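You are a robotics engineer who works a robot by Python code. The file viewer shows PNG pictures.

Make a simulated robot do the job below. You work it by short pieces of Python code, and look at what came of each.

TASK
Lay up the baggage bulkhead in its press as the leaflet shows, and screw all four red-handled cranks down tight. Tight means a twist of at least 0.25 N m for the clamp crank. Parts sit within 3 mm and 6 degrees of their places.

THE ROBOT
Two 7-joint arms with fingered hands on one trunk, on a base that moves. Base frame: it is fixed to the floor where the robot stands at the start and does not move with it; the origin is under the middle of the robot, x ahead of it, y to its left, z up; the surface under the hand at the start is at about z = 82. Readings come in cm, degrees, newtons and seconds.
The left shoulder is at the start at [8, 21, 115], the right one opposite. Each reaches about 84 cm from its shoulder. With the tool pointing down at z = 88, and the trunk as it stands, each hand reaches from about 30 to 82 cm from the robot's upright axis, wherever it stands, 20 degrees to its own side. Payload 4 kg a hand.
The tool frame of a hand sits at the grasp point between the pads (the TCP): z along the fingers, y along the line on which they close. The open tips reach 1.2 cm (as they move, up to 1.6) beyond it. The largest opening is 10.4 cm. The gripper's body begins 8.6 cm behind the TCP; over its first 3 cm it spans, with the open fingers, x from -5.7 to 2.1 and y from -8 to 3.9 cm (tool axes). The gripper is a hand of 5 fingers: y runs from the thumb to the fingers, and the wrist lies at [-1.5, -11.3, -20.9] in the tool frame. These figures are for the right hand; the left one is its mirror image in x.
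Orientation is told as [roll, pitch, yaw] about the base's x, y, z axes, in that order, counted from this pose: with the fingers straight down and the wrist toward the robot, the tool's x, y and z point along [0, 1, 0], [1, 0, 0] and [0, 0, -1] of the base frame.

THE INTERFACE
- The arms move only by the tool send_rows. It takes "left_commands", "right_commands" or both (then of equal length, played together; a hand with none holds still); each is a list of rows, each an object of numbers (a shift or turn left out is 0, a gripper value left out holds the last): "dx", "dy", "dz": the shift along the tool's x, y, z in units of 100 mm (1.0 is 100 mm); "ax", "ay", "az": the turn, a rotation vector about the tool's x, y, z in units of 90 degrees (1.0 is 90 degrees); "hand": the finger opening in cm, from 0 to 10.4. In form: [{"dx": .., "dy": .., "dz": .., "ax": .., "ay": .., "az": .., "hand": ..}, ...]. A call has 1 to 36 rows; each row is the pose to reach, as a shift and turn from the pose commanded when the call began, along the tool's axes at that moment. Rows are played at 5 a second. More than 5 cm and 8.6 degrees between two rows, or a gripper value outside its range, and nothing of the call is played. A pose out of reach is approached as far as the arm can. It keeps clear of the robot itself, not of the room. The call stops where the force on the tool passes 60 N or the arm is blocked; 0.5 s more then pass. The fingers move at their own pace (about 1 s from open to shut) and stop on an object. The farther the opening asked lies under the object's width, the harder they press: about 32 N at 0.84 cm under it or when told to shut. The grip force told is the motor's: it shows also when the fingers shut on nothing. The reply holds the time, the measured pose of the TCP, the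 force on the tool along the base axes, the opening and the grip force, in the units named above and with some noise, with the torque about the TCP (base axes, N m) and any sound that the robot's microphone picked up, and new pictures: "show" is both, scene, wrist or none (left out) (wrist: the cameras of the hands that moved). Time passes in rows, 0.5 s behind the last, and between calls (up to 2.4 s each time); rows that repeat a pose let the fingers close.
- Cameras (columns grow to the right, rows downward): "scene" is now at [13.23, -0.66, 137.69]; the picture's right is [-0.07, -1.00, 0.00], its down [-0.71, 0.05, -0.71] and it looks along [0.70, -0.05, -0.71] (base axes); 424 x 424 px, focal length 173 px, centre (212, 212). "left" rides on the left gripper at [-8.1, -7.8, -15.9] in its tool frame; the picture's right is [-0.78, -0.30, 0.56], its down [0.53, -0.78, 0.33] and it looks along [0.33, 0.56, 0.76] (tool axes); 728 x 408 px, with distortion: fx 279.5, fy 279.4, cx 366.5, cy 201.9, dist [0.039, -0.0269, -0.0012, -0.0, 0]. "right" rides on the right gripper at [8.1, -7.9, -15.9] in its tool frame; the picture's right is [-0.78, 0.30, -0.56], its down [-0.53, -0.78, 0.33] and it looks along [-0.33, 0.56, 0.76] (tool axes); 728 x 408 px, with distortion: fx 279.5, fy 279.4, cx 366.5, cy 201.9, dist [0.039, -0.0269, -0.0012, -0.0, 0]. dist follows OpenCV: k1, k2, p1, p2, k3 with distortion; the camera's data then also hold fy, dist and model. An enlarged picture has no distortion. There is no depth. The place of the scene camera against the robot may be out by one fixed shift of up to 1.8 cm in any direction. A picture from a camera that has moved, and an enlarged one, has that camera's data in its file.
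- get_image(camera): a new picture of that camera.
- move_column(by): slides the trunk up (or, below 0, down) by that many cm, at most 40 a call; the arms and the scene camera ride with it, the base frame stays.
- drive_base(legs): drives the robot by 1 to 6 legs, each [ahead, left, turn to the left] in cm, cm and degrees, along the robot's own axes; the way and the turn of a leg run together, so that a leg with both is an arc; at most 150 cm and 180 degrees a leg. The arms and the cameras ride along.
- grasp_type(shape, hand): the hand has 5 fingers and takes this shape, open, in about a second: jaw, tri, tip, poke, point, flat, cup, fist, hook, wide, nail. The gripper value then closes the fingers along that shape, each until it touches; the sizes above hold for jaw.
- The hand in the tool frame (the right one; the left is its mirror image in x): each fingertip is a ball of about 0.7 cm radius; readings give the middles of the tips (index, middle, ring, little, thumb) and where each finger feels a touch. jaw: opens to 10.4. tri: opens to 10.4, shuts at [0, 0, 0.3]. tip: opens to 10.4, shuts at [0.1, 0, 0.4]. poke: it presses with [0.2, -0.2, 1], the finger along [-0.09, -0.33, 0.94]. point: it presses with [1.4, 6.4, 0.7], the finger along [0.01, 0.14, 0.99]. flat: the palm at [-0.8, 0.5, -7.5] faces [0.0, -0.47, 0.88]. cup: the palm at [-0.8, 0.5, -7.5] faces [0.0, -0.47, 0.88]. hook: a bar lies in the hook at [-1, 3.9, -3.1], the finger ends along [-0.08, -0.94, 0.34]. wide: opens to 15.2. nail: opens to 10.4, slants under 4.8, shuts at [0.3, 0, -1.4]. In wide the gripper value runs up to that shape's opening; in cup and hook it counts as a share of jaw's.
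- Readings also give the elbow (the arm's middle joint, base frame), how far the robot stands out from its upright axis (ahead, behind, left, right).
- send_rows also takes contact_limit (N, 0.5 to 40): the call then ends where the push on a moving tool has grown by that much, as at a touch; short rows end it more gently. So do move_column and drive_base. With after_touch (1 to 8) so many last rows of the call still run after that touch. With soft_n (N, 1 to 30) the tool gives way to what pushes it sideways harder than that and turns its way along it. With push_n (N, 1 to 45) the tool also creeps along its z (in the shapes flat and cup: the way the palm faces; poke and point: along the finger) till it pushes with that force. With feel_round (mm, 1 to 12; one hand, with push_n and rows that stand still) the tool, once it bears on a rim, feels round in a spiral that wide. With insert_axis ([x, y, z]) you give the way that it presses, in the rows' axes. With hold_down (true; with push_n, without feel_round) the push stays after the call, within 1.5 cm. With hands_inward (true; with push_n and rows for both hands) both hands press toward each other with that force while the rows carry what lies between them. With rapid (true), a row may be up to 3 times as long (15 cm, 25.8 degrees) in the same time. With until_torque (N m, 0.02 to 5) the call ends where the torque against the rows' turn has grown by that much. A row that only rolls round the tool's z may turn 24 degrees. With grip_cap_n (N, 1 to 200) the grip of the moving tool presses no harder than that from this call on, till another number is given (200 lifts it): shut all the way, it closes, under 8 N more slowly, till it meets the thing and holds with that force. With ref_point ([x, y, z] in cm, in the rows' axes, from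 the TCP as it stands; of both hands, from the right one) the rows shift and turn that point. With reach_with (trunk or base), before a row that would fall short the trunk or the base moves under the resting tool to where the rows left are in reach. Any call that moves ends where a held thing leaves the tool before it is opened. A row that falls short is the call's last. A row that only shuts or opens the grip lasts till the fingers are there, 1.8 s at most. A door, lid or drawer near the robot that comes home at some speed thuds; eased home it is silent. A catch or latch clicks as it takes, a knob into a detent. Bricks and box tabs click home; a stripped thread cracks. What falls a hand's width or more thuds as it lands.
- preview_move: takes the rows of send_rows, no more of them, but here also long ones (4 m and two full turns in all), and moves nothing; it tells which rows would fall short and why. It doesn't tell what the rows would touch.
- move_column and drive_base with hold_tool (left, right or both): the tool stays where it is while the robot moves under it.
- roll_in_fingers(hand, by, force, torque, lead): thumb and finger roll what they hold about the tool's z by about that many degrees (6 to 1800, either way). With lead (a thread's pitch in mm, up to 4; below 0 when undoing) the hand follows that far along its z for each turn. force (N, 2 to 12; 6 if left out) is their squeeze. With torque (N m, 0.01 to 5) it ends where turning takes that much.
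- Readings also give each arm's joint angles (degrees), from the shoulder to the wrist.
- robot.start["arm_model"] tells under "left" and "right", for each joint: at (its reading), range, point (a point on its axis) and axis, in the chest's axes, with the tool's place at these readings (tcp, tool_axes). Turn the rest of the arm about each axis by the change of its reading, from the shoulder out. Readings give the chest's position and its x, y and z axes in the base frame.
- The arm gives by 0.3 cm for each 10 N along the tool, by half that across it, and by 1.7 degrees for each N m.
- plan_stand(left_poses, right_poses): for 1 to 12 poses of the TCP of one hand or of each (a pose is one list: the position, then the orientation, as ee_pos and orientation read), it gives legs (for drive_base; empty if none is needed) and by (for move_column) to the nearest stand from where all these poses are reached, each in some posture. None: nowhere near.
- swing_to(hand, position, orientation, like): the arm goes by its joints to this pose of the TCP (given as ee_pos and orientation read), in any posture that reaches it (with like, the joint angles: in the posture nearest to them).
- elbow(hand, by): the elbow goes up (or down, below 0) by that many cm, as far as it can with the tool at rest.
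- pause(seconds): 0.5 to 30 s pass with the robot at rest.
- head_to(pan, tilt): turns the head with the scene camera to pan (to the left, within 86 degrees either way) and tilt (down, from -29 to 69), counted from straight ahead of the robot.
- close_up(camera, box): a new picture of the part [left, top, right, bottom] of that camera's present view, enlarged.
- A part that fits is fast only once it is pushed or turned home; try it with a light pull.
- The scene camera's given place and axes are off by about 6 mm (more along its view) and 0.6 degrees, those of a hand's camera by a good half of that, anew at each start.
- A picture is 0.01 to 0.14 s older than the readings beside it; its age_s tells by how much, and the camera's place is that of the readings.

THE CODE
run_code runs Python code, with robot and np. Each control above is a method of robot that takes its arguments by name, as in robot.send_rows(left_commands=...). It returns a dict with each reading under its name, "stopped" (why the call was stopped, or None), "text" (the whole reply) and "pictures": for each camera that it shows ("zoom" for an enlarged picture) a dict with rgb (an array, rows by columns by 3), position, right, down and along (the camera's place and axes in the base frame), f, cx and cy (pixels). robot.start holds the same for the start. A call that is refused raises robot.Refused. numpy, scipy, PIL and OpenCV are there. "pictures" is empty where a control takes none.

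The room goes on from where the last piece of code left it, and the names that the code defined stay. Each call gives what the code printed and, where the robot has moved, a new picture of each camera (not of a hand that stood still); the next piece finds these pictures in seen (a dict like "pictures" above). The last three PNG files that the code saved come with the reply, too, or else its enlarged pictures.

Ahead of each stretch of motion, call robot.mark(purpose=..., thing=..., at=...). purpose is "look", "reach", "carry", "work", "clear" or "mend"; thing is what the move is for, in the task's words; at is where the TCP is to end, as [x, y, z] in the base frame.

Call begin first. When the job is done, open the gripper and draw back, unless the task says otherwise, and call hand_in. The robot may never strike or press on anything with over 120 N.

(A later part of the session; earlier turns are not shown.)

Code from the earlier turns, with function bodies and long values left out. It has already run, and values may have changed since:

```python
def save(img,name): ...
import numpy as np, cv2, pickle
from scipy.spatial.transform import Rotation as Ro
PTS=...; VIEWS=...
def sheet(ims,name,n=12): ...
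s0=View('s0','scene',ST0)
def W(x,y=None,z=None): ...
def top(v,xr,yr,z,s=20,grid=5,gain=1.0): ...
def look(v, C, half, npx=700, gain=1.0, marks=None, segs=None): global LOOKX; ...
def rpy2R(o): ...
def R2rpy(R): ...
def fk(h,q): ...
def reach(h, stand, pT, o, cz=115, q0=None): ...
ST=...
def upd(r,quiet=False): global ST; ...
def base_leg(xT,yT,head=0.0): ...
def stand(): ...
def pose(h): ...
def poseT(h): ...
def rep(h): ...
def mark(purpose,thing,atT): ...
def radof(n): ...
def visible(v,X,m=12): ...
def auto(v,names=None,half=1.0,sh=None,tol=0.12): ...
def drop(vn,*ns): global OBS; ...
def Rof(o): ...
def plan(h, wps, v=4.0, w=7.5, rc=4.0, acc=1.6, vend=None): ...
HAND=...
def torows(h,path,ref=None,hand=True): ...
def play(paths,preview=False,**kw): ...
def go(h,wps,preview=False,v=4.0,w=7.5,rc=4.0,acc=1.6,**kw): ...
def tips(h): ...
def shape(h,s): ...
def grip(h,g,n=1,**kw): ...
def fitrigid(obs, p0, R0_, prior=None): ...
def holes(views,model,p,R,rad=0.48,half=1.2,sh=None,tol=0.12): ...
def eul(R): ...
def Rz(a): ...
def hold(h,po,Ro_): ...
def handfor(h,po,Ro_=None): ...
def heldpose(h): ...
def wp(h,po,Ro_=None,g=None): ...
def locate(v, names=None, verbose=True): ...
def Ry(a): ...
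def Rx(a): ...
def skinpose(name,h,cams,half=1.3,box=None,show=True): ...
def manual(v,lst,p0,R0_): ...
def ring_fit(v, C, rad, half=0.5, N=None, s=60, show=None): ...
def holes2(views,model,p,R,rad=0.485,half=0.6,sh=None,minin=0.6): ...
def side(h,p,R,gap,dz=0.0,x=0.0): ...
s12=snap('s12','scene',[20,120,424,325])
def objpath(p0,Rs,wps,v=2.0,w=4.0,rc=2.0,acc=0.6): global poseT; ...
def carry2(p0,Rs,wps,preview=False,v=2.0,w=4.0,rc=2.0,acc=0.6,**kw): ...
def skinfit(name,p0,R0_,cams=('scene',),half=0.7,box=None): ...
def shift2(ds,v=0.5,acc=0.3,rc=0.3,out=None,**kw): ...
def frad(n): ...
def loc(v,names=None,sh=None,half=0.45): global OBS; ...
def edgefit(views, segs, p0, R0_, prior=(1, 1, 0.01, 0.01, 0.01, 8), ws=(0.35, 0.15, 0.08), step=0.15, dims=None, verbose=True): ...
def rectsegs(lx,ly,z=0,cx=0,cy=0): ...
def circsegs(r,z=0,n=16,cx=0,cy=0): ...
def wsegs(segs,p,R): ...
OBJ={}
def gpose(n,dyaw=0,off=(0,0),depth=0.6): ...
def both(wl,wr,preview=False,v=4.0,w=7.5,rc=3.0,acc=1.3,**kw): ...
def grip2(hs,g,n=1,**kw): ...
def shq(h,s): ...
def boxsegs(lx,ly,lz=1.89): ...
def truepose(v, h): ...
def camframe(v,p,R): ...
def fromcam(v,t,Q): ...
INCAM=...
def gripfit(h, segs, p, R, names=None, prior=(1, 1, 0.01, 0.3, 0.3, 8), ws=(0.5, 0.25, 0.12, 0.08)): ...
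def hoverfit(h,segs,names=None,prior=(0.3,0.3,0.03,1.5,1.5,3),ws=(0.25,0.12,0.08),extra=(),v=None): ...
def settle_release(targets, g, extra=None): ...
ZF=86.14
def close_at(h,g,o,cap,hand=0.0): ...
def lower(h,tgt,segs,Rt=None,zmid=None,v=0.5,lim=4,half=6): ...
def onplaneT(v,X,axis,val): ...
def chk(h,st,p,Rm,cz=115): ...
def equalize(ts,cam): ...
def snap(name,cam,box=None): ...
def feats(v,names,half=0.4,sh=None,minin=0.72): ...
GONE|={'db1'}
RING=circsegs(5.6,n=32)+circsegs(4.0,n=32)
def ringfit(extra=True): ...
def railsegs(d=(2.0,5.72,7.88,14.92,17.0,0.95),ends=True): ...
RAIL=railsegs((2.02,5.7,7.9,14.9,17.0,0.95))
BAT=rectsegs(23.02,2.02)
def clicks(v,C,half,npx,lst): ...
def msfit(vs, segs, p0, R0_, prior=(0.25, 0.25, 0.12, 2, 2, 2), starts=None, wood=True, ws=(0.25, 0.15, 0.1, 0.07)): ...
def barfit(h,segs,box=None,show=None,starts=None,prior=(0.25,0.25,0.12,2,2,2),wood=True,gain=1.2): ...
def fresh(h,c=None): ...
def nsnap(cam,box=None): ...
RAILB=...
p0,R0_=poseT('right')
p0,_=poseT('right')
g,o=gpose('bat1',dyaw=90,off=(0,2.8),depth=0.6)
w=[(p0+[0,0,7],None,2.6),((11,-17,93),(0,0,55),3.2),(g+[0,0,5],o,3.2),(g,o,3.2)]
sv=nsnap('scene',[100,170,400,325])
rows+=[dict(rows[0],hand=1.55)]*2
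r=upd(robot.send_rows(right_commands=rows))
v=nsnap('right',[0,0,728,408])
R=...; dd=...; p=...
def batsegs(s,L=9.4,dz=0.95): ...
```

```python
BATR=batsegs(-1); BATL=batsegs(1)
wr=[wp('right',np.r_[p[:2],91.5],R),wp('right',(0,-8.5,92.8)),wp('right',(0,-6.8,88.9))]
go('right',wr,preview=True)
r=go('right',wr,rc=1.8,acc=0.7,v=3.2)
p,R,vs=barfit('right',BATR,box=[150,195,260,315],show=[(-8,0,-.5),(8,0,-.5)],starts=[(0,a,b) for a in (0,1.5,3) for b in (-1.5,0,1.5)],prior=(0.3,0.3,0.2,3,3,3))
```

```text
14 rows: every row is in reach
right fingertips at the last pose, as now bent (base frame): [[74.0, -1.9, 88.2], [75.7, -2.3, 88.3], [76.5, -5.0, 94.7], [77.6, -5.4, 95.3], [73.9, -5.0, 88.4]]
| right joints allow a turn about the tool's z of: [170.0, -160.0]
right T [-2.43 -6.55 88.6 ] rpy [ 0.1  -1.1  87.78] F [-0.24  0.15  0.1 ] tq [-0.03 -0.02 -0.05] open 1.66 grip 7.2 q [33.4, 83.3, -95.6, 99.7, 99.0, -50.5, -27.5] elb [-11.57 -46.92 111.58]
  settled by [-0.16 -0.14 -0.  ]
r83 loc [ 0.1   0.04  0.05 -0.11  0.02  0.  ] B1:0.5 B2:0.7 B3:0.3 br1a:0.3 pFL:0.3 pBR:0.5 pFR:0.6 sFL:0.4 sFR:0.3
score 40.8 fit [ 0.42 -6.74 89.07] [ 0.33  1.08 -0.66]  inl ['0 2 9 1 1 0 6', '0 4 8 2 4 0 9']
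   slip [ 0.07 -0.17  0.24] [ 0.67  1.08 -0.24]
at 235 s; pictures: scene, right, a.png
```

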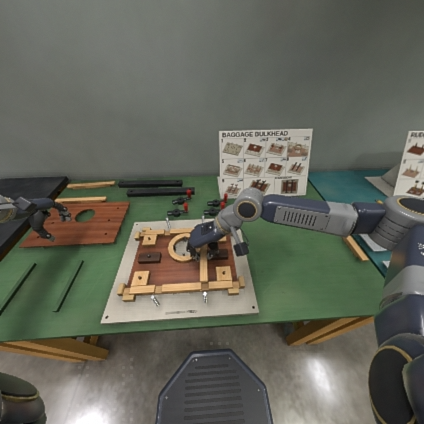

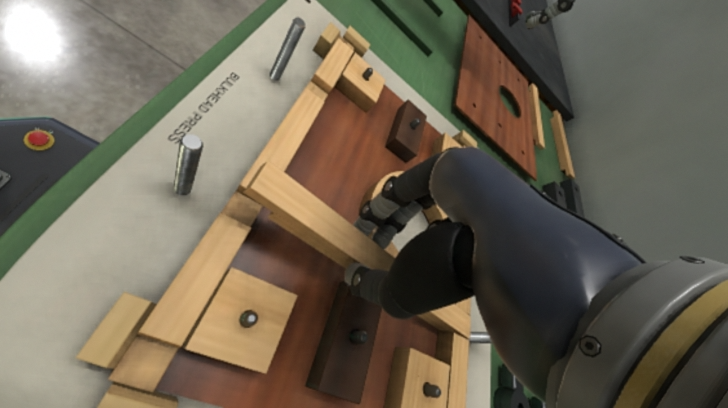

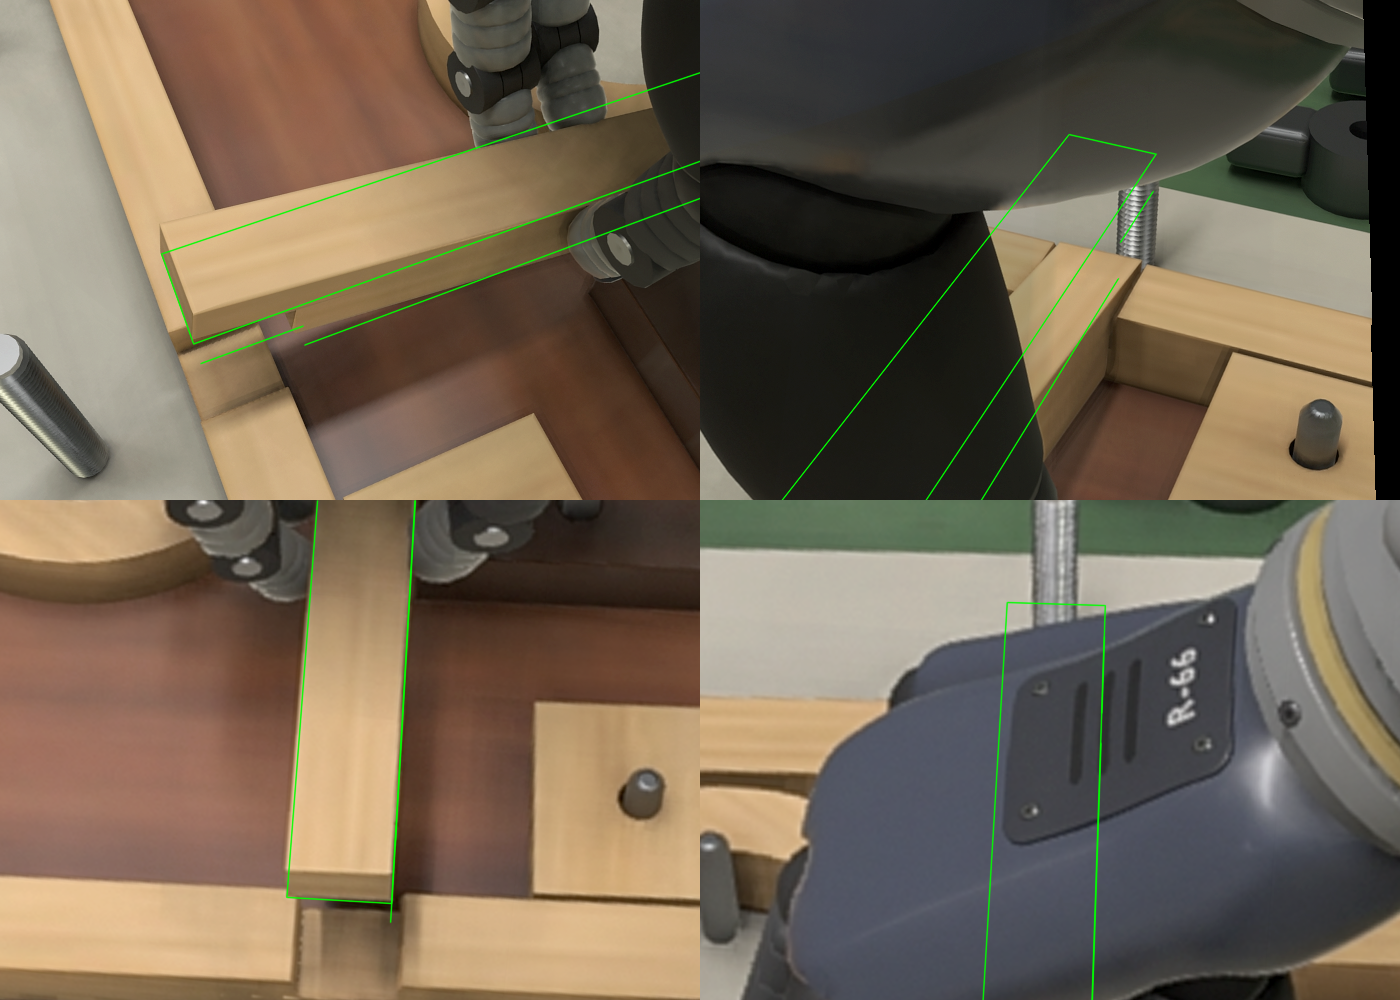

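```python
v,sv=vs
ob=clicks(v,p+R@np.array([-8,0,-.5]),(7,5),700,[((-11.5,1,0),(160,225)),((-11.5,-1,0),(194,314)),((-11.5,-1,-.95),(197,339))])
ob+=clicks(sv,p+R@np.array([-8,0,-.5]),(7,5),700,[((-11.5,1,0),(286,369)),((-11.5,-1,0),(392,374)),((-11.5,-1,-.95),(391,398))])
ob+=clicks(v,p+R@np.array([8,0,-.5]),(7,5),700,[((11.5,1,0),(357,244)),((11.5,-1,0),(441,260))])
p1,R1,e=fitrigid(ob,p,R,prior=[2,2,2,20,20,20]); print(p1,eul(R1),e.ravel())
p2,R2=edgefit([v,sv],BATR,p1,R1,prior=(0.2,0.2,0.2,3,1,1),ws=(0.15,0.1,0.07),wood=True)
for q in [(11.5,0,-.95),(9.4,0,-1.89),(-11.5,0,-.95),(-9.4,0,-1.89),(-2.8,0,0)]: print(q,p2+R2@np.array(q))
sheet([look(u,W(p2+R2@np.array(q,float)),(7,5),700,gain=1.2,segs=wsegs(BATR,p2,R2)) for u in vs for q in [(-8,0,-.5),(8,0,-.5)]],'a.png',2)
print(ST['right_fingertips'],ST['right_touch']); print((tips('right')[[0,1,4]]-p2)@R2)
```

```text
[ 0.4  -6.66 88.15] [-2.74 10.71 -0.31] [ 0.07  0.12  0.11  0.06 -0.79 -0.2  -0.03  0.02 -0.22 -0.53  0.32  0.25  0.1   0.31 -0.06 -0.33]
fit [ 0.37 -6.68 88.21] [-0.92 10.63 -0.46]  inl ['8 6 9 5 5 4 8', '0 2 9 4 5 0 8']
(11.5, 0, -0.95) [11.5  -6.79 85.15]
(9.4, 0, -1.89) [ 9.26 -6.79 84.62]
(-11.5, 0, -0.95) [-11.1   -6.61  89.39]
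(-9.4, 0, -1.89) [-9.21 -6.64 88.08]
(-2.8, 0, 0) [-2.38 -6.66 88.72]
[[0.81, 1.4, 0.44], [-0.85, 1.58, 0.3], [-2.56, -0.57, -6.01], [-3.67, -0.7, -6.6], [0.08, -1.75, 0.34]] [[0.81, 0.95, 0.37], [-0.95, 0.86, 0.31], None, None, [0.03, -1.12, 0.34]]
[[-3.66  1.41 -0.69]
 [-2.05  1.53 -0.24]
 [-3.04 -1.76 -0.58]]
at 235 s; pictures: a.png
```

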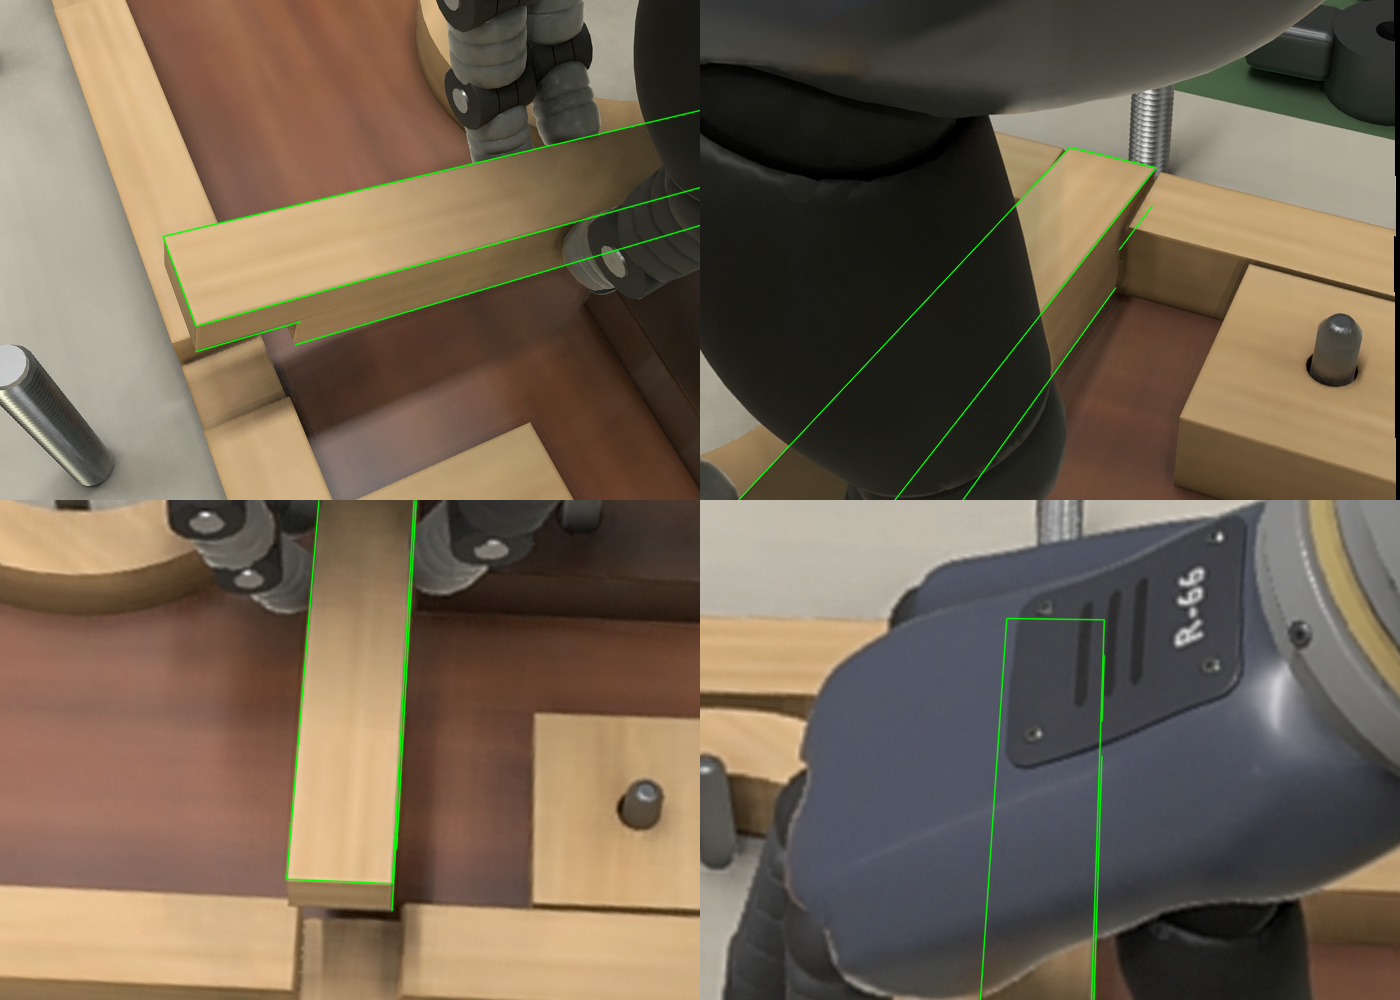

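```python
def pivot_pose(y,ang,x0=0.0,s=1):
    # batten with its end (s=+1 rear) on the notch floor, pitched by ang
    Rb=Ry(ang*s); tip=np.array([s*11.5+x0,y,ZF-0.95]); return tip-Rb@np.array([s*11.5,0,-0.95]),Rb
def grippt(h,p,R):
    ph,Rh=poseT(h); return R.T@(ph+Rh@np.array([0,0,0.36])-p)
def to_by_grip(h,p,R,targets,turn=0.0):
    q=grippt(h,p,R); ph,Rh=poseT(h); g0=p+R@q; out=[]
    for pt,Rt in targets:
        Q=Ro.from_rotvec(Ro.from_matrix(Rt@R.T).as_rotvec()*turn).as_matrix(); Rn=Q@Rh
        out.append((pt+Rt@q-Rn@np.array([0,0,0.36]),Rn,None))
    return out
fresh('right'); print(grippt('right',p2,R2))
tg=[pivot_pose(-6.8,7),pivot_pose(-6.8,3.3)]
w=to_by_grip('right',p2,R2,tg,turn=0.3)
r=go('right',w,v=0.35,w=1,acc=0.2,rc=0.3,contact_limit=3)
v=nsnap('right',[0,0,728,408]); loc(v); sv=nsnap('scene',[150,195,260,315]); locate(sv,verbose=None); vs=[v,sv]
p,R=msfit(vs,BATR,*tg[-1],prior=(0.3,0.3,0.3,3,3,2),starts=[(0,0,0),(0,1,0),(0,-1,0),(0,0,1),(0,0,-1)]); INCAM['right']=camframe(v,p,R); hold('right',p,R)
for q in [(11.5,0,-.95),(-11.5,0,-.95),(-9.4,0,-1.89)]: print(q,p+R@np.array(q))
sheet([look(u,W(p+R@np.array(q,float)),(7,5),700,gain=1.2,segs=wsegs(BATR,p,R)) for u in vs for q in [(-8,0,-.5),(8,0,-.5)]],'a.png',2)
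```

```text
[-2.91 -0.01 -0.52]
| right joints allow a turn about the tool's z of: [170.0, -160.0]
right T [-2.7  -6.62 86.71] rpy [-2.3  -1.7  87.98] F [-0.29  0.34 -0.6 ] tq [-0.01 -0.02  0.  ] open 1.68 grip 3.4 q [34.5, 81.4, -99.1, 101.3, 94.3, -46.4, -27.4] elb [-11.98 -46.95 110.96]
  settled by [-0.16 -0.1   0.03]
r85 loc [ 0.1   0.1  -0.06 -0.03  0.05  0.03] B1:0.5 B2:0.7 B3:0.5 br1a:0.4 pBL:0.4 pBR:0.6 pFR:0.9 sFR:0.3
score 70.0 fit [ 0.12 -6.84 86.78] [0.45 3.45 0.57]  inl ['6 6 9 5 5 3 9', '6 4 9 3 1 0 8']
(11.5, 0, -0.95) [11.54 -6.72 85.14]
(-11.5, 0, -0.95) [-11.41  -6.95  86.53]
(-9.4, 0, -1.89) [-9.37 -6.92 85.46]
at 237 s; pictures: scene, right, a.png
```

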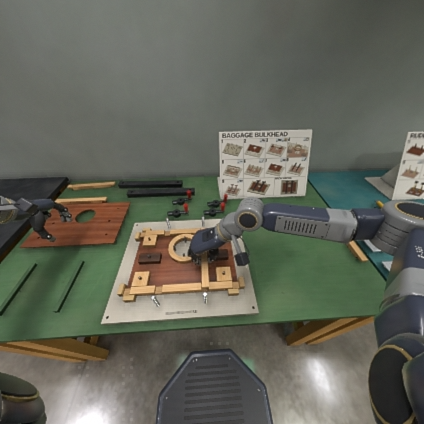

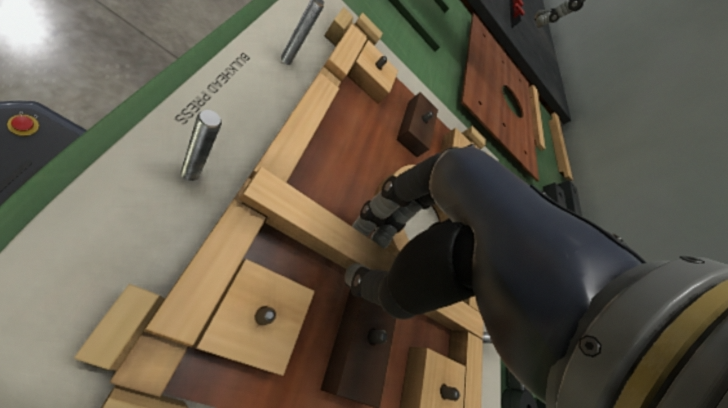

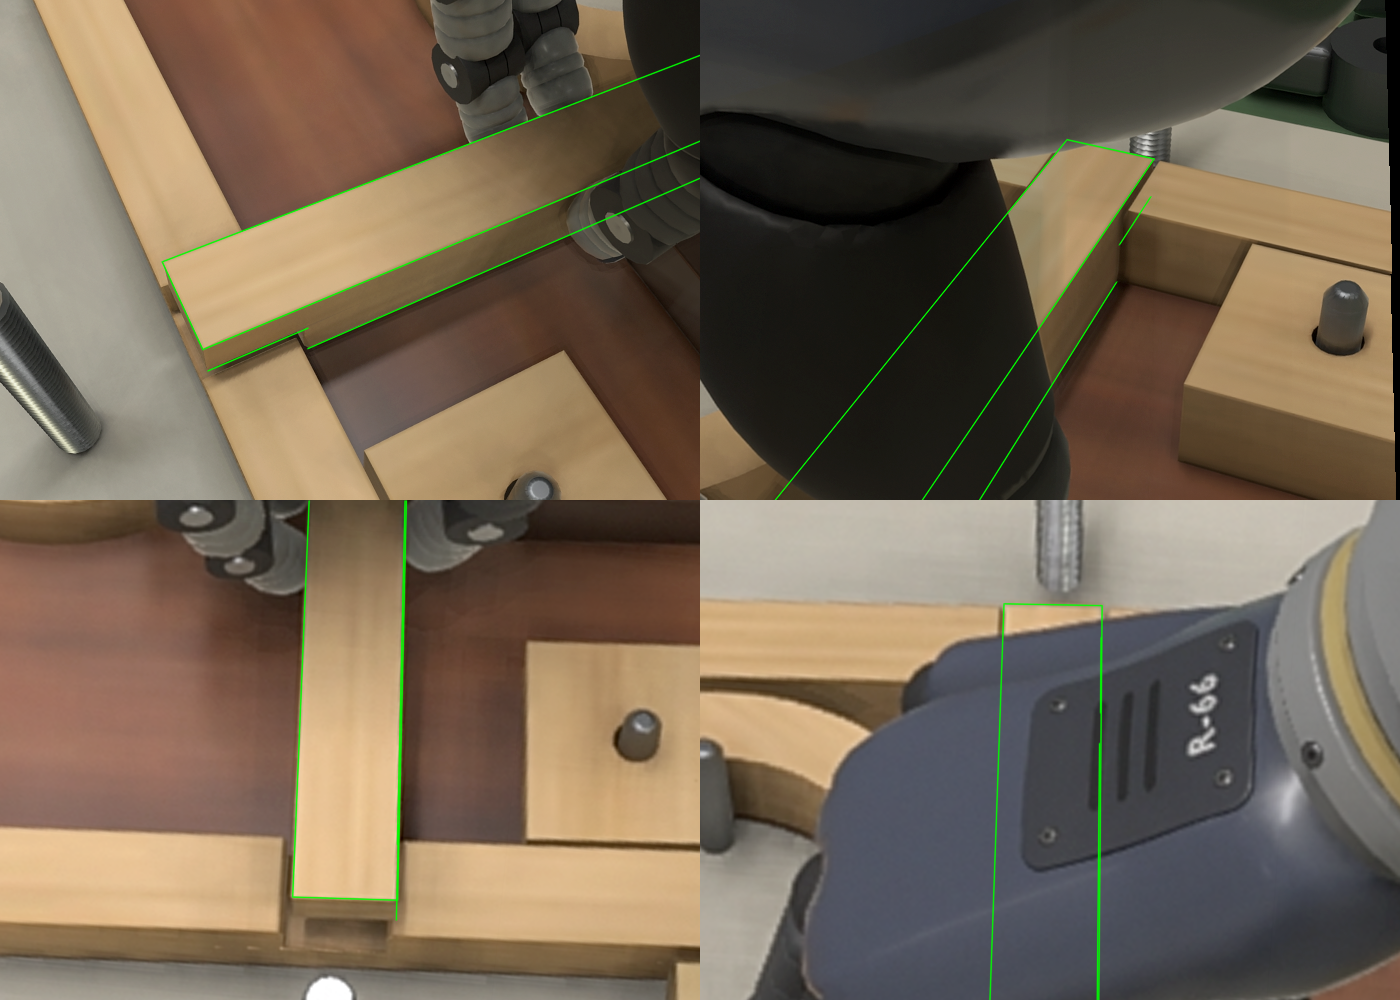

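```python
tg=[(np.array([0.05,-6.77,86.68]),Ry(2.8)@Rz(0.15)),(np.array([0.0,-6.79,ZF-0.03]),np.eye(3))]
w=to_by_grip('right',p,R,tg,turn=0.0)
r=go('right',w,v=0.25,w=1,acc=0.2,rc=0.08,contact_limit=3)
v=nsnap('right',[0,0,728,408]); loc(v); sv=nsnap('scene',[150,195,260,315]); locate(sv,verbose=None); vs=[v,sv]
p,R=msfit(vs,BAT,*tg[-1],prior=(0.2,0.2,0.2,1,2,1),starts=[(0,0,0),(0,1.5,0)],ws=(0.12,0.08,0.06)); hold('right',p,R)
sheet([look(u,W(p+R@np.array(q,float)),(7,5),700,gain=1.2) for u in vs for q in [(-8,0,-.5),(8,0,-.5)]],'a.png',2)
```

```text
| right joints allow a turn about the tool's z of: [170.0, -160.0]
right T [-2.82 -6.49 85.9 ] rpy [-2.2  -1.7  87.98] F [-0.48 -0.53 -0.6 ] tq [-0.03 -0.01 -0.02] open 1.72 grip 5.3 q [34.3, 80.4, -100.0, 100.9, 93.2, -45.7, -27.4] elb [-11.98 -47.07 110.4 ]
  settled by [-0.07 -0.19  0.08]
r87 loc [ 0.03 -0.01  0.03  0.05  0.05  0.02] B1:0.5 B2:0.6 B3:0.6 br1a:0.5 pFL:0.2 pBR:0.2 pFR:0.9 qR:23.1 sFR:0.3
score 57.2 fit [-0.   -6.74 86.11] [ 1.06 -0.    0.07]  inl ['0 6 9 5', '9 4 9 5']
at 238 s; pictures: scene, right, a.png
```

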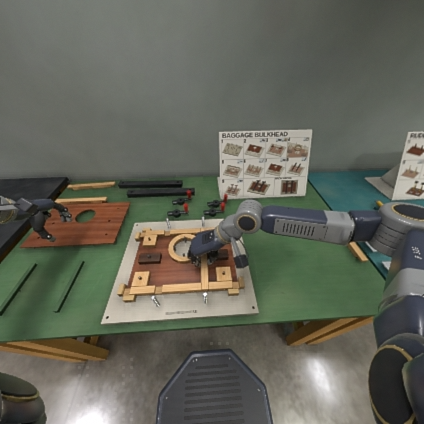

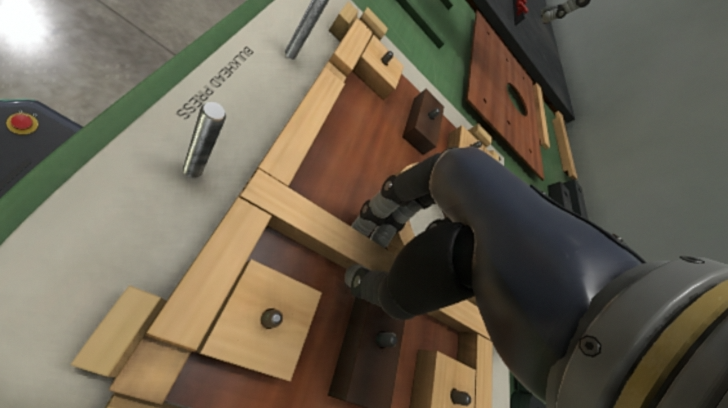

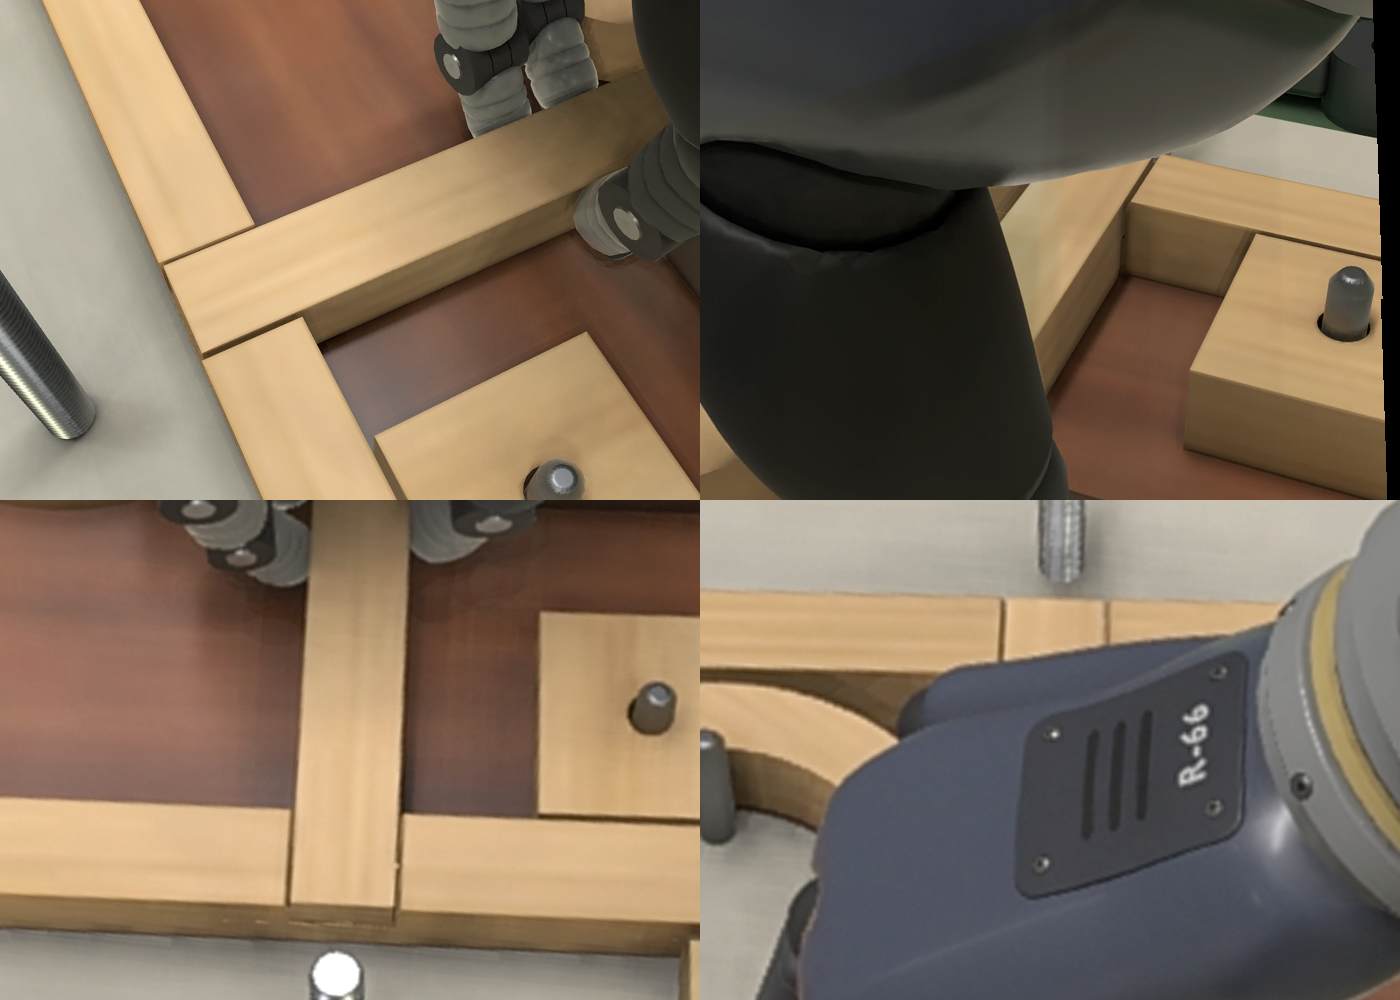

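```python
mark('clear','batten',poseT('right')[0]+[0,0,6])
r=upd(robot.send_rows(right_commands=[dict(hand=2.7)])); HAND['right']=2.7
fresh('right'); p0,_=poseT('right')
g,o=gpose('bat2',dyaw=90,off=(0,3.0),depth=0.62); Rg=Ry(-8)@Rof(o); print(g,o); chk('right',stand()[:2],g,Rg)
w=[(p0+[0,0,6],None,2.7),(g+[-0.5,3,6.5],Rg,3.2),(g+[0,0,3],Rg,3.2),(g,Rg,3.2)]
go('right',w,preview=True)
```

```text
settled by [-0.06 -0.18  0.08]
[  4.13 -61.66  83.65] (0, 0, np.float64(90.15692324943988))
right err 0.01 q [  53.   80.  -91.    8.  121. -102. -137.] elb [-19.64 -53.61 109.84] wrist [  2.73 -73.   104.58] cam [ -6.09 -69.53  98.27]
20 rows: every row is in reach
right fingertips at the last pose, as now bent (base frame): [[66.9, -56.2, 83.1], [68.6, -56.7, 83.5], [68.7, -59.5, 89.5], [69.7, -59.9, 90.4], [66.7, -60.6, 83.3]]
at 240 s; pictures: scene, right
```

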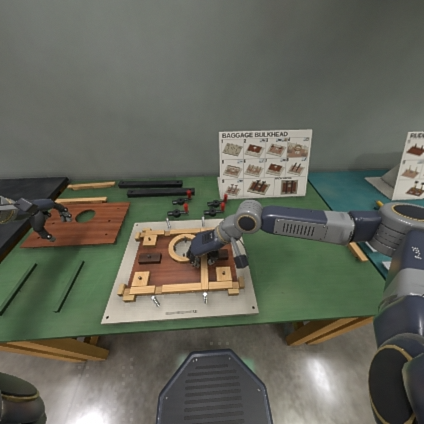

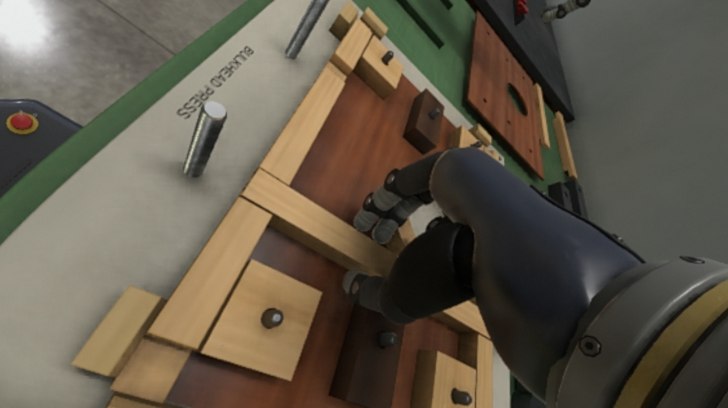

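```python
import inspect
print(w); print(g); print(R2rpy(Rg)); print(stand()); rep('left'); rep('right'); print(HAND)
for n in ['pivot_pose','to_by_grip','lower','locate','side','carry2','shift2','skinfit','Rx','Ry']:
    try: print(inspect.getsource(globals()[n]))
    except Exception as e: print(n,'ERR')
print('BAT',BAT); print('BATR',BATR); print('BATL',BATL); print(OBJ.keys()); print(GONE); print(list(PTS))
im=robot.get_image(camera='scene')['pictures']['scene']['rgb']; save(cv2.resize(im,None,fx=2.2,fy=2.2,interpolation=cv2.INTER_CUBIC),'a.png')
print(ST['text'])
```

```text
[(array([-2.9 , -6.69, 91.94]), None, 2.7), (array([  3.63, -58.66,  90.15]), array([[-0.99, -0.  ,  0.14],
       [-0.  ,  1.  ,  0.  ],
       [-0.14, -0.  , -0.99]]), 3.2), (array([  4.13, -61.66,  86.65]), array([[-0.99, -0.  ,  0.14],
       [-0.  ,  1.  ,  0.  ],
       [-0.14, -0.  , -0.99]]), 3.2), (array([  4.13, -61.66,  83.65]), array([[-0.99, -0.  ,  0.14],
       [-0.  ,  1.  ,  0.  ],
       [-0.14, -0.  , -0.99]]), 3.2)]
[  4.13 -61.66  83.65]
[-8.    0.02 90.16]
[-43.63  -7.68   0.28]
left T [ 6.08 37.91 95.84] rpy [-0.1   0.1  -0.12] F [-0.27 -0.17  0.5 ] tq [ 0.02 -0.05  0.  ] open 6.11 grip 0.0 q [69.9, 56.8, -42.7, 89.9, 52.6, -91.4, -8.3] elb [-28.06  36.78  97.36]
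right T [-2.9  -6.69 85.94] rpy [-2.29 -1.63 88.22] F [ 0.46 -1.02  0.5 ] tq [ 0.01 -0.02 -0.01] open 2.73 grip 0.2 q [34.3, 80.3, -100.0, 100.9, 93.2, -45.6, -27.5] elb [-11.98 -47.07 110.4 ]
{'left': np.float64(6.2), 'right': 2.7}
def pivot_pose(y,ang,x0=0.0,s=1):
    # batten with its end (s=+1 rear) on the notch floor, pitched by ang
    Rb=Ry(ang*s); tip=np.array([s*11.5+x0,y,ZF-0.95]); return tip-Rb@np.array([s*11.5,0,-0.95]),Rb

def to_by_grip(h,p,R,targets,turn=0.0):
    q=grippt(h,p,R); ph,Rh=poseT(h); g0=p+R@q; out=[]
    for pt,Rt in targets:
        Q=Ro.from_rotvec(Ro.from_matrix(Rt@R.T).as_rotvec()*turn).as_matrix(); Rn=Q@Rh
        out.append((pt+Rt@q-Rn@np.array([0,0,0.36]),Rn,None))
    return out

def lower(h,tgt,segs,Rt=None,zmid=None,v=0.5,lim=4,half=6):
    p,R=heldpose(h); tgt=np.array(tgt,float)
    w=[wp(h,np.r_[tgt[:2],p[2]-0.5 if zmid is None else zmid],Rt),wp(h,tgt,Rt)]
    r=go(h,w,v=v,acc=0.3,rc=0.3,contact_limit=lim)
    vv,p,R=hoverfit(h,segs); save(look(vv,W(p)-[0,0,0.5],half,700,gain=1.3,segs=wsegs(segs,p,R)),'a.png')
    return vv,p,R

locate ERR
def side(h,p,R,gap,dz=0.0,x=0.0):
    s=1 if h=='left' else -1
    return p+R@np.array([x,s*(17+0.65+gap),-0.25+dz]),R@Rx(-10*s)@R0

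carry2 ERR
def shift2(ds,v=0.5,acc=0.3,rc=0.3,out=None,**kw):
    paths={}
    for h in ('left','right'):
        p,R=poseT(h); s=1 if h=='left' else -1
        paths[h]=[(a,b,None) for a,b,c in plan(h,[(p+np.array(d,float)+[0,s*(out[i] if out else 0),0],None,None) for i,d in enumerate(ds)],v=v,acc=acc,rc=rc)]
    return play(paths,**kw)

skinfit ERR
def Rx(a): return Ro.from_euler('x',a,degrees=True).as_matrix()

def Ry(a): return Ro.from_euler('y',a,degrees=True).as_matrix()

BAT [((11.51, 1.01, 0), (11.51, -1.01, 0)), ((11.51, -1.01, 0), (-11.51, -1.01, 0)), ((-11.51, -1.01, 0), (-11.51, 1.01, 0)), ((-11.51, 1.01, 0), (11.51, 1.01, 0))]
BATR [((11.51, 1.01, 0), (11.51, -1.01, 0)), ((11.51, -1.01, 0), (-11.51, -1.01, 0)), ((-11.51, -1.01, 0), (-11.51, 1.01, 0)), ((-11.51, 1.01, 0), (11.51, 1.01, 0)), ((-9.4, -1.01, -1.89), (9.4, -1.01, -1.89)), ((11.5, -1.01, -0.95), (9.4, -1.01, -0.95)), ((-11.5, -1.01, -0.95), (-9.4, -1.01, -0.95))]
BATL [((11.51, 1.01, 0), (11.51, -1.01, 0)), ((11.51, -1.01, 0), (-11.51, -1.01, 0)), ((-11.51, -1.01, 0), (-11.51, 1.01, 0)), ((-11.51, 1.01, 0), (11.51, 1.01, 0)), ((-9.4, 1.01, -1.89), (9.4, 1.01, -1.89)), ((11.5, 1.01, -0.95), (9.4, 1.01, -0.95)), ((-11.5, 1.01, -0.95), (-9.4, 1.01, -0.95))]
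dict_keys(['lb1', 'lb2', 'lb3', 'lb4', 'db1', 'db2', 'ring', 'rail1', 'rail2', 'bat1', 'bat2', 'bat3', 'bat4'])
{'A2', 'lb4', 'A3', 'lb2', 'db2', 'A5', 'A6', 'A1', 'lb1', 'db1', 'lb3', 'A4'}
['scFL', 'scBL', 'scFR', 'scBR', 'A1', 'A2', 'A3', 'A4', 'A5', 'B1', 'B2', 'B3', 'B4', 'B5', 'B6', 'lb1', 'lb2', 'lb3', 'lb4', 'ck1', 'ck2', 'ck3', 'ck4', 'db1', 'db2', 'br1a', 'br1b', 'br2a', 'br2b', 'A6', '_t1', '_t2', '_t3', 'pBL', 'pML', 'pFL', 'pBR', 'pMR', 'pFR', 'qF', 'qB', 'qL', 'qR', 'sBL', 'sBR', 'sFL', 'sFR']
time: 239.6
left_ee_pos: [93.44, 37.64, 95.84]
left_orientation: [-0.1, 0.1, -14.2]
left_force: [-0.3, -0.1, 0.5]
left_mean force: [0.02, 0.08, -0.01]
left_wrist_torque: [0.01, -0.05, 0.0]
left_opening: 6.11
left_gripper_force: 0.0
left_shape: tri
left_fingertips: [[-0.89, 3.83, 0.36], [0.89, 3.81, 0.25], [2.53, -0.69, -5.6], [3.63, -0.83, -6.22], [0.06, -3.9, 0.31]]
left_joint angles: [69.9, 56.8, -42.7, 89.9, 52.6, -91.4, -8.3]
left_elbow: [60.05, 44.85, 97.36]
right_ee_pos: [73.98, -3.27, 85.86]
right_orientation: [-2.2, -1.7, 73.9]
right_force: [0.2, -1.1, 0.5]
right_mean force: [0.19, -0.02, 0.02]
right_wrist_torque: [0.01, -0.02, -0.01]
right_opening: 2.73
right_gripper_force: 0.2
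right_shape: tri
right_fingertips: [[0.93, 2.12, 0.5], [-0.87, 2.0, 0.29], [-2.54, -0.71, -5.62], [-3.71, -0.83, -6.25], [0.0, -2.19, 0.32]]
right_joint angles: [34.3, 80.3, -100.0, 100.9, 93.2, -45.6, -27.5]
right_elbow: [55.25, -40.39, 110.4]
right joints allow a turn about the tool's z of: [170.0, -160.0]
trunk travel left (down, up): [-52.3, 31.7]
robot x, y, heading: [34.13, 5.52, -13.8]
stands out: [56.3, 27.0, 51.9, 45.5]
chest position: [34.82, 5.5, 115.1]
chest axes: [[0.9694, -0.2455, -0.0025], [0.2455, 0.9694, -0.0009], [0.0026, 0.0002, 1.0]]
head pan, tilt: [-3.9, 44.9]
at 240 s; pictures: a.png
```

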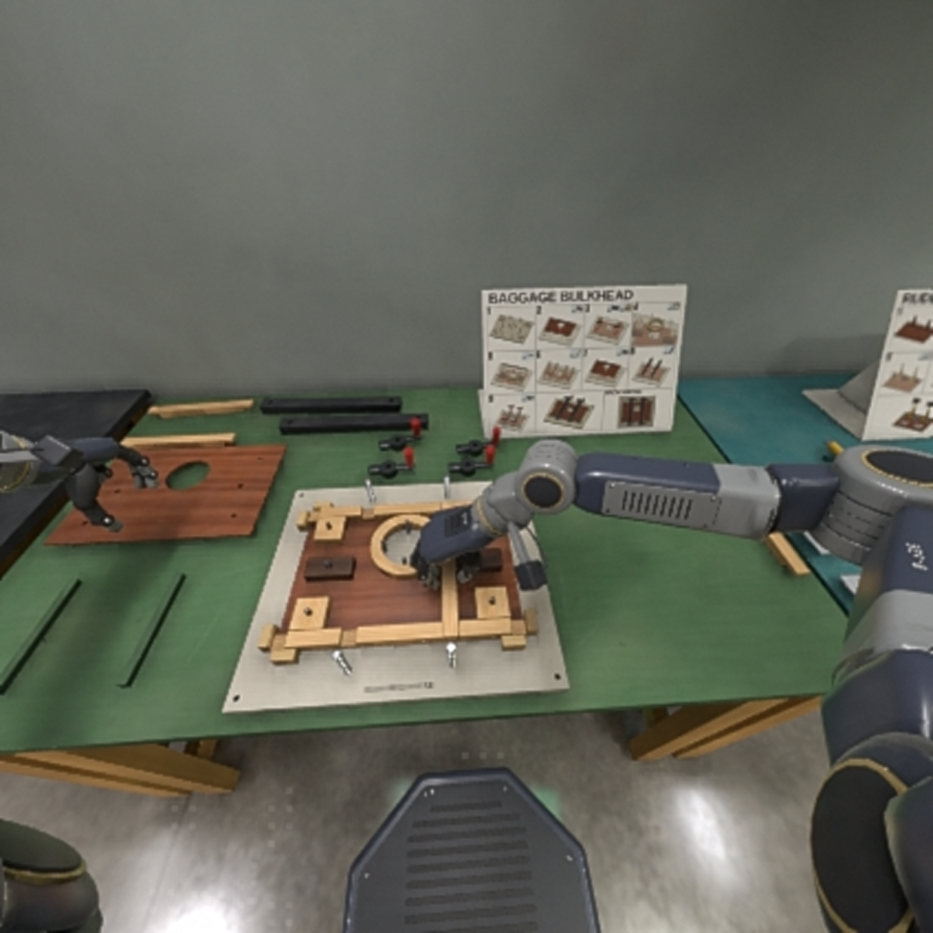

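```python
mark('reach','batten',g)
r=go('right',w,rc=2.5,acc=1.1,contact_limit=None) if False else go('right',w[:3],rc=2.5,acc=1.1)
v=nsnap('right',[0,0,728,408])
p,R=OBJ['bat2']
p2,R2=edgefit([v],BATR,p,R,prior=(1,1,0.05,0.1,0.1,3),ws=(0.5,0.25,0.12,0.08),wood=True)
print(tips('right'))
sheet([look(v,W(p2+[dx,0,0]),(7,5),700,gain=1.2,segs=wsegs(BATR,p2,R2)) for dx in (-7,7)],'a.png',2)
```

```text
| right joints allow a turn about the tool's z of: [90.0, -10.0]
right T [  4.   -61.75  86.65] rpy [-7.7  -0.2  89.88] F [-0.73  0.44  0.2 ] tq [ 0.04 -0.01 -0.01] open 3.04 grip 0.1 q [58.0, 82.5, -85.1, 16.8, 115.9, -103.5, -131.6] elb [-21.45 -55.04 110.88]
  settled by [-0.19 -0.17 -0.1 ]
fit [  6.99 -61.69  83.83] [ 0.42 -0.13 -0.04]  inl ['9 5 9 6 5 4 9']
[[  2.98 -59.59  86.04]
 [  4.77 -59.61  86.32]
 [  5.53 -62.66  92.29]
 [  6.74 -62.73  93.25]
 [  3.88 -64.28  86.27]]
at 244 s; pictures: scene, right, a.png
```

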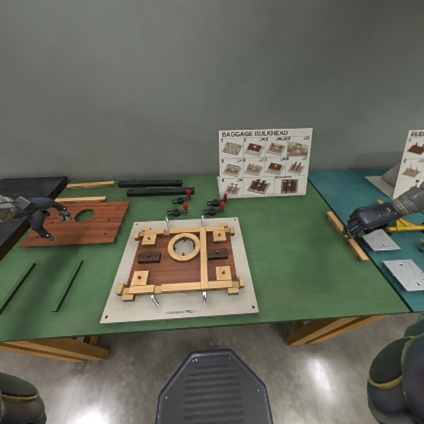

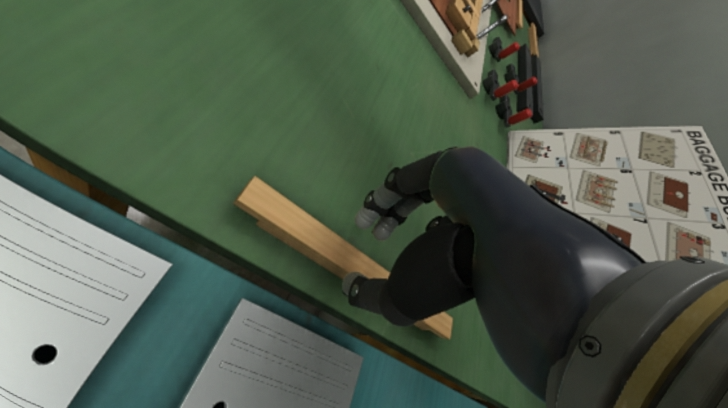

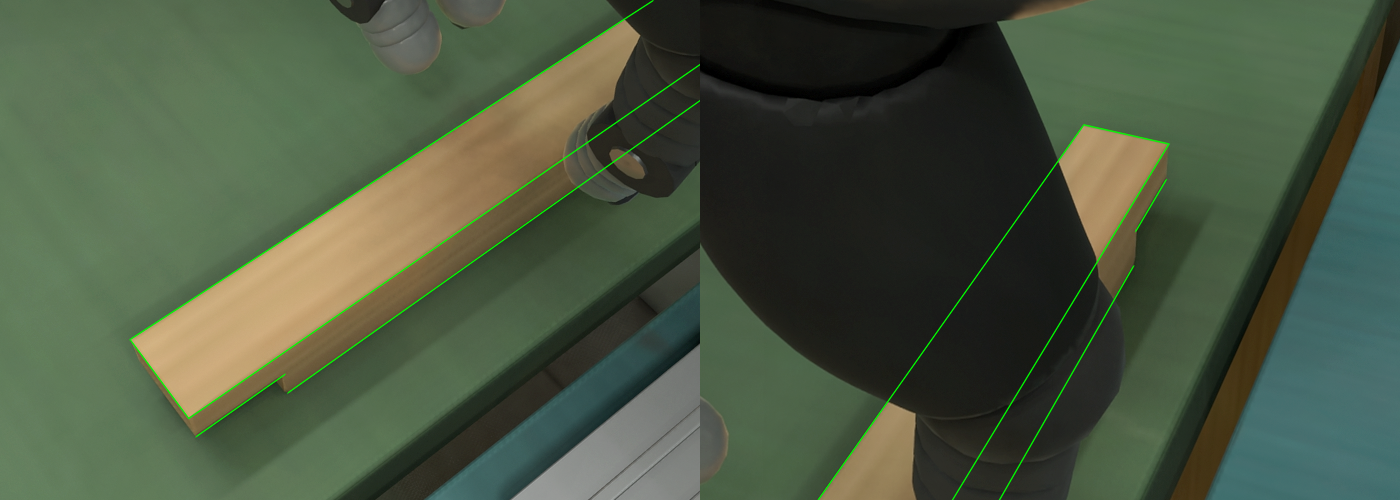

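```python
Rg=Ry(-8)@rpy2R((0,0,90.0))
g=np.array([p2[0]-3.0,p2[1]+0.03,p2[2]-0.6+0.36])
mark('reach','batten',g)
go('right',[(g,Rg,None)],v=1.5,acc=0.6)
fresh('right')
close_at('right',g,Rg,13)
v=nsnap('right',[0,0,728,408])
p3,R3=edgefit([v],BATR,p2,R2,prior=(0.5,0.5,0.1,1,0.5,3),ws=(0.3,0.2,0.12,0.08),wood=True)
INCAM['right']=camframe(v,p3,R3); hold('right',p3,R3)
sheet([look(v,W(p3+[dx,0,0]),(7,5),700,gain=1.2,segs=wsegs(BATR,p3,R3)) for dx in (-7,7)],'a.png',2)
print(tips('right'))
# check carry
pp,RR=pivot_pose(16.05,3)
hp,hR=handfor('right',pp+[0,0,1.5],RR); print(hp,R2rpy(hR))
for st in [(-43.6,-7.7),(-43.6,5),(-42,12),(-40,18),(-36,22)]:
    print(st); chk('right',st,hp,hR)
```

```text
| right joints allow a turn about the tool's z of: [90.0, -10.0]
right T [  4.21 -61.32  83.7 ] rpy [-7.7  -0.1  89.88] F [0.17 0.15 0.6 ] tq [ 0.01  0.04 -0.01] open 3.04 grip 0.1 q [56.2, 79.7, -84.7, 13.8, 114.5, -101.6, -134.2] elb [-20.83 -54.11 109.  ]
  settled by [-0.16 -0.2  -0.  ]
right T [  4.11 -61.55  83.59] rpy [-7.7  -0.1  89.88] F [ 0.53  0.75 -0.2 ] tq [-0.05  0.02 -0.03] open 1.5 grip 12.7 q [56.1, 79.6, -84.7, 13.1, 114.4, -101.7, -134.7] elb [-20.56 -54.24 108.9 ]
  tips [[0.79, 1.28, 0.39], [-0.84, 1.37, 0.42], [-0.06, -1.59, 0.27]] touch [[0.79, 0.87, 0.43], [-0.82, 0.87, 0.44], None, None, [0.0, -1.05, 0.37]]
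  settled by [-0.09 -0.12 -0.02]
fit [  7.12 -61.68  83.9 ] [-0.29 -0.14 -0.14]  inl ['9 6 9 6 5 3 8']
[[  3.29 -60.39  83.08]
 [  4.91 -60.3   83.27]
 [  5.61 -62.41  90.01]
 [  6.6  -62.55  90.68]
 [  4.11 -63.26  83.31]]
[-3.05 16.05 88.09] [-4.67 -0.37 90.14]
(-43.6, -7.7)
right err 0.00 q [-10.  80. -88.  70.  83. -50. -12.] elb [ -6.21 -25.35 109.69] wrist [ -3.23   4.56 108.99] cam [-12.4    8.08 103.22]
(-43.6, 5)
right err 0.00 q [ 14.  79. -92.  92.  84. -51. -15.] elb [ -7.54 -25.2  109.41] wrist [ -3.23   4.56 108.99] cam [-12.4    8.08 103.22]
(-42, 12)
right err 0.01 q [ 29.  78. -94. 103.  85. -52. -19.] elb [ -9.25 -24.9  108.85] wrist [ -3.24   4.56 108.99] cam [-12.4    8.08 103.22]
(-40, 18)
right err 0.00 q [ 43.  76. -95. 112.  86. -54. -25.] elb [-11.85 -24.24 108.17] wrist [ -3.23   4.56 108.99] cam [-12.4    8.08 103.22]
(-36, 22)
right err 0.00 q [ 55.  74. -97. 122.  85. -57. -28.] elb [-12.99 -23.82 107.09] wrist [ -3.23   4.56 108.99] cam [-12.4    8.08 103.22]
at 247 s; pictures: scene, right, a.png
```

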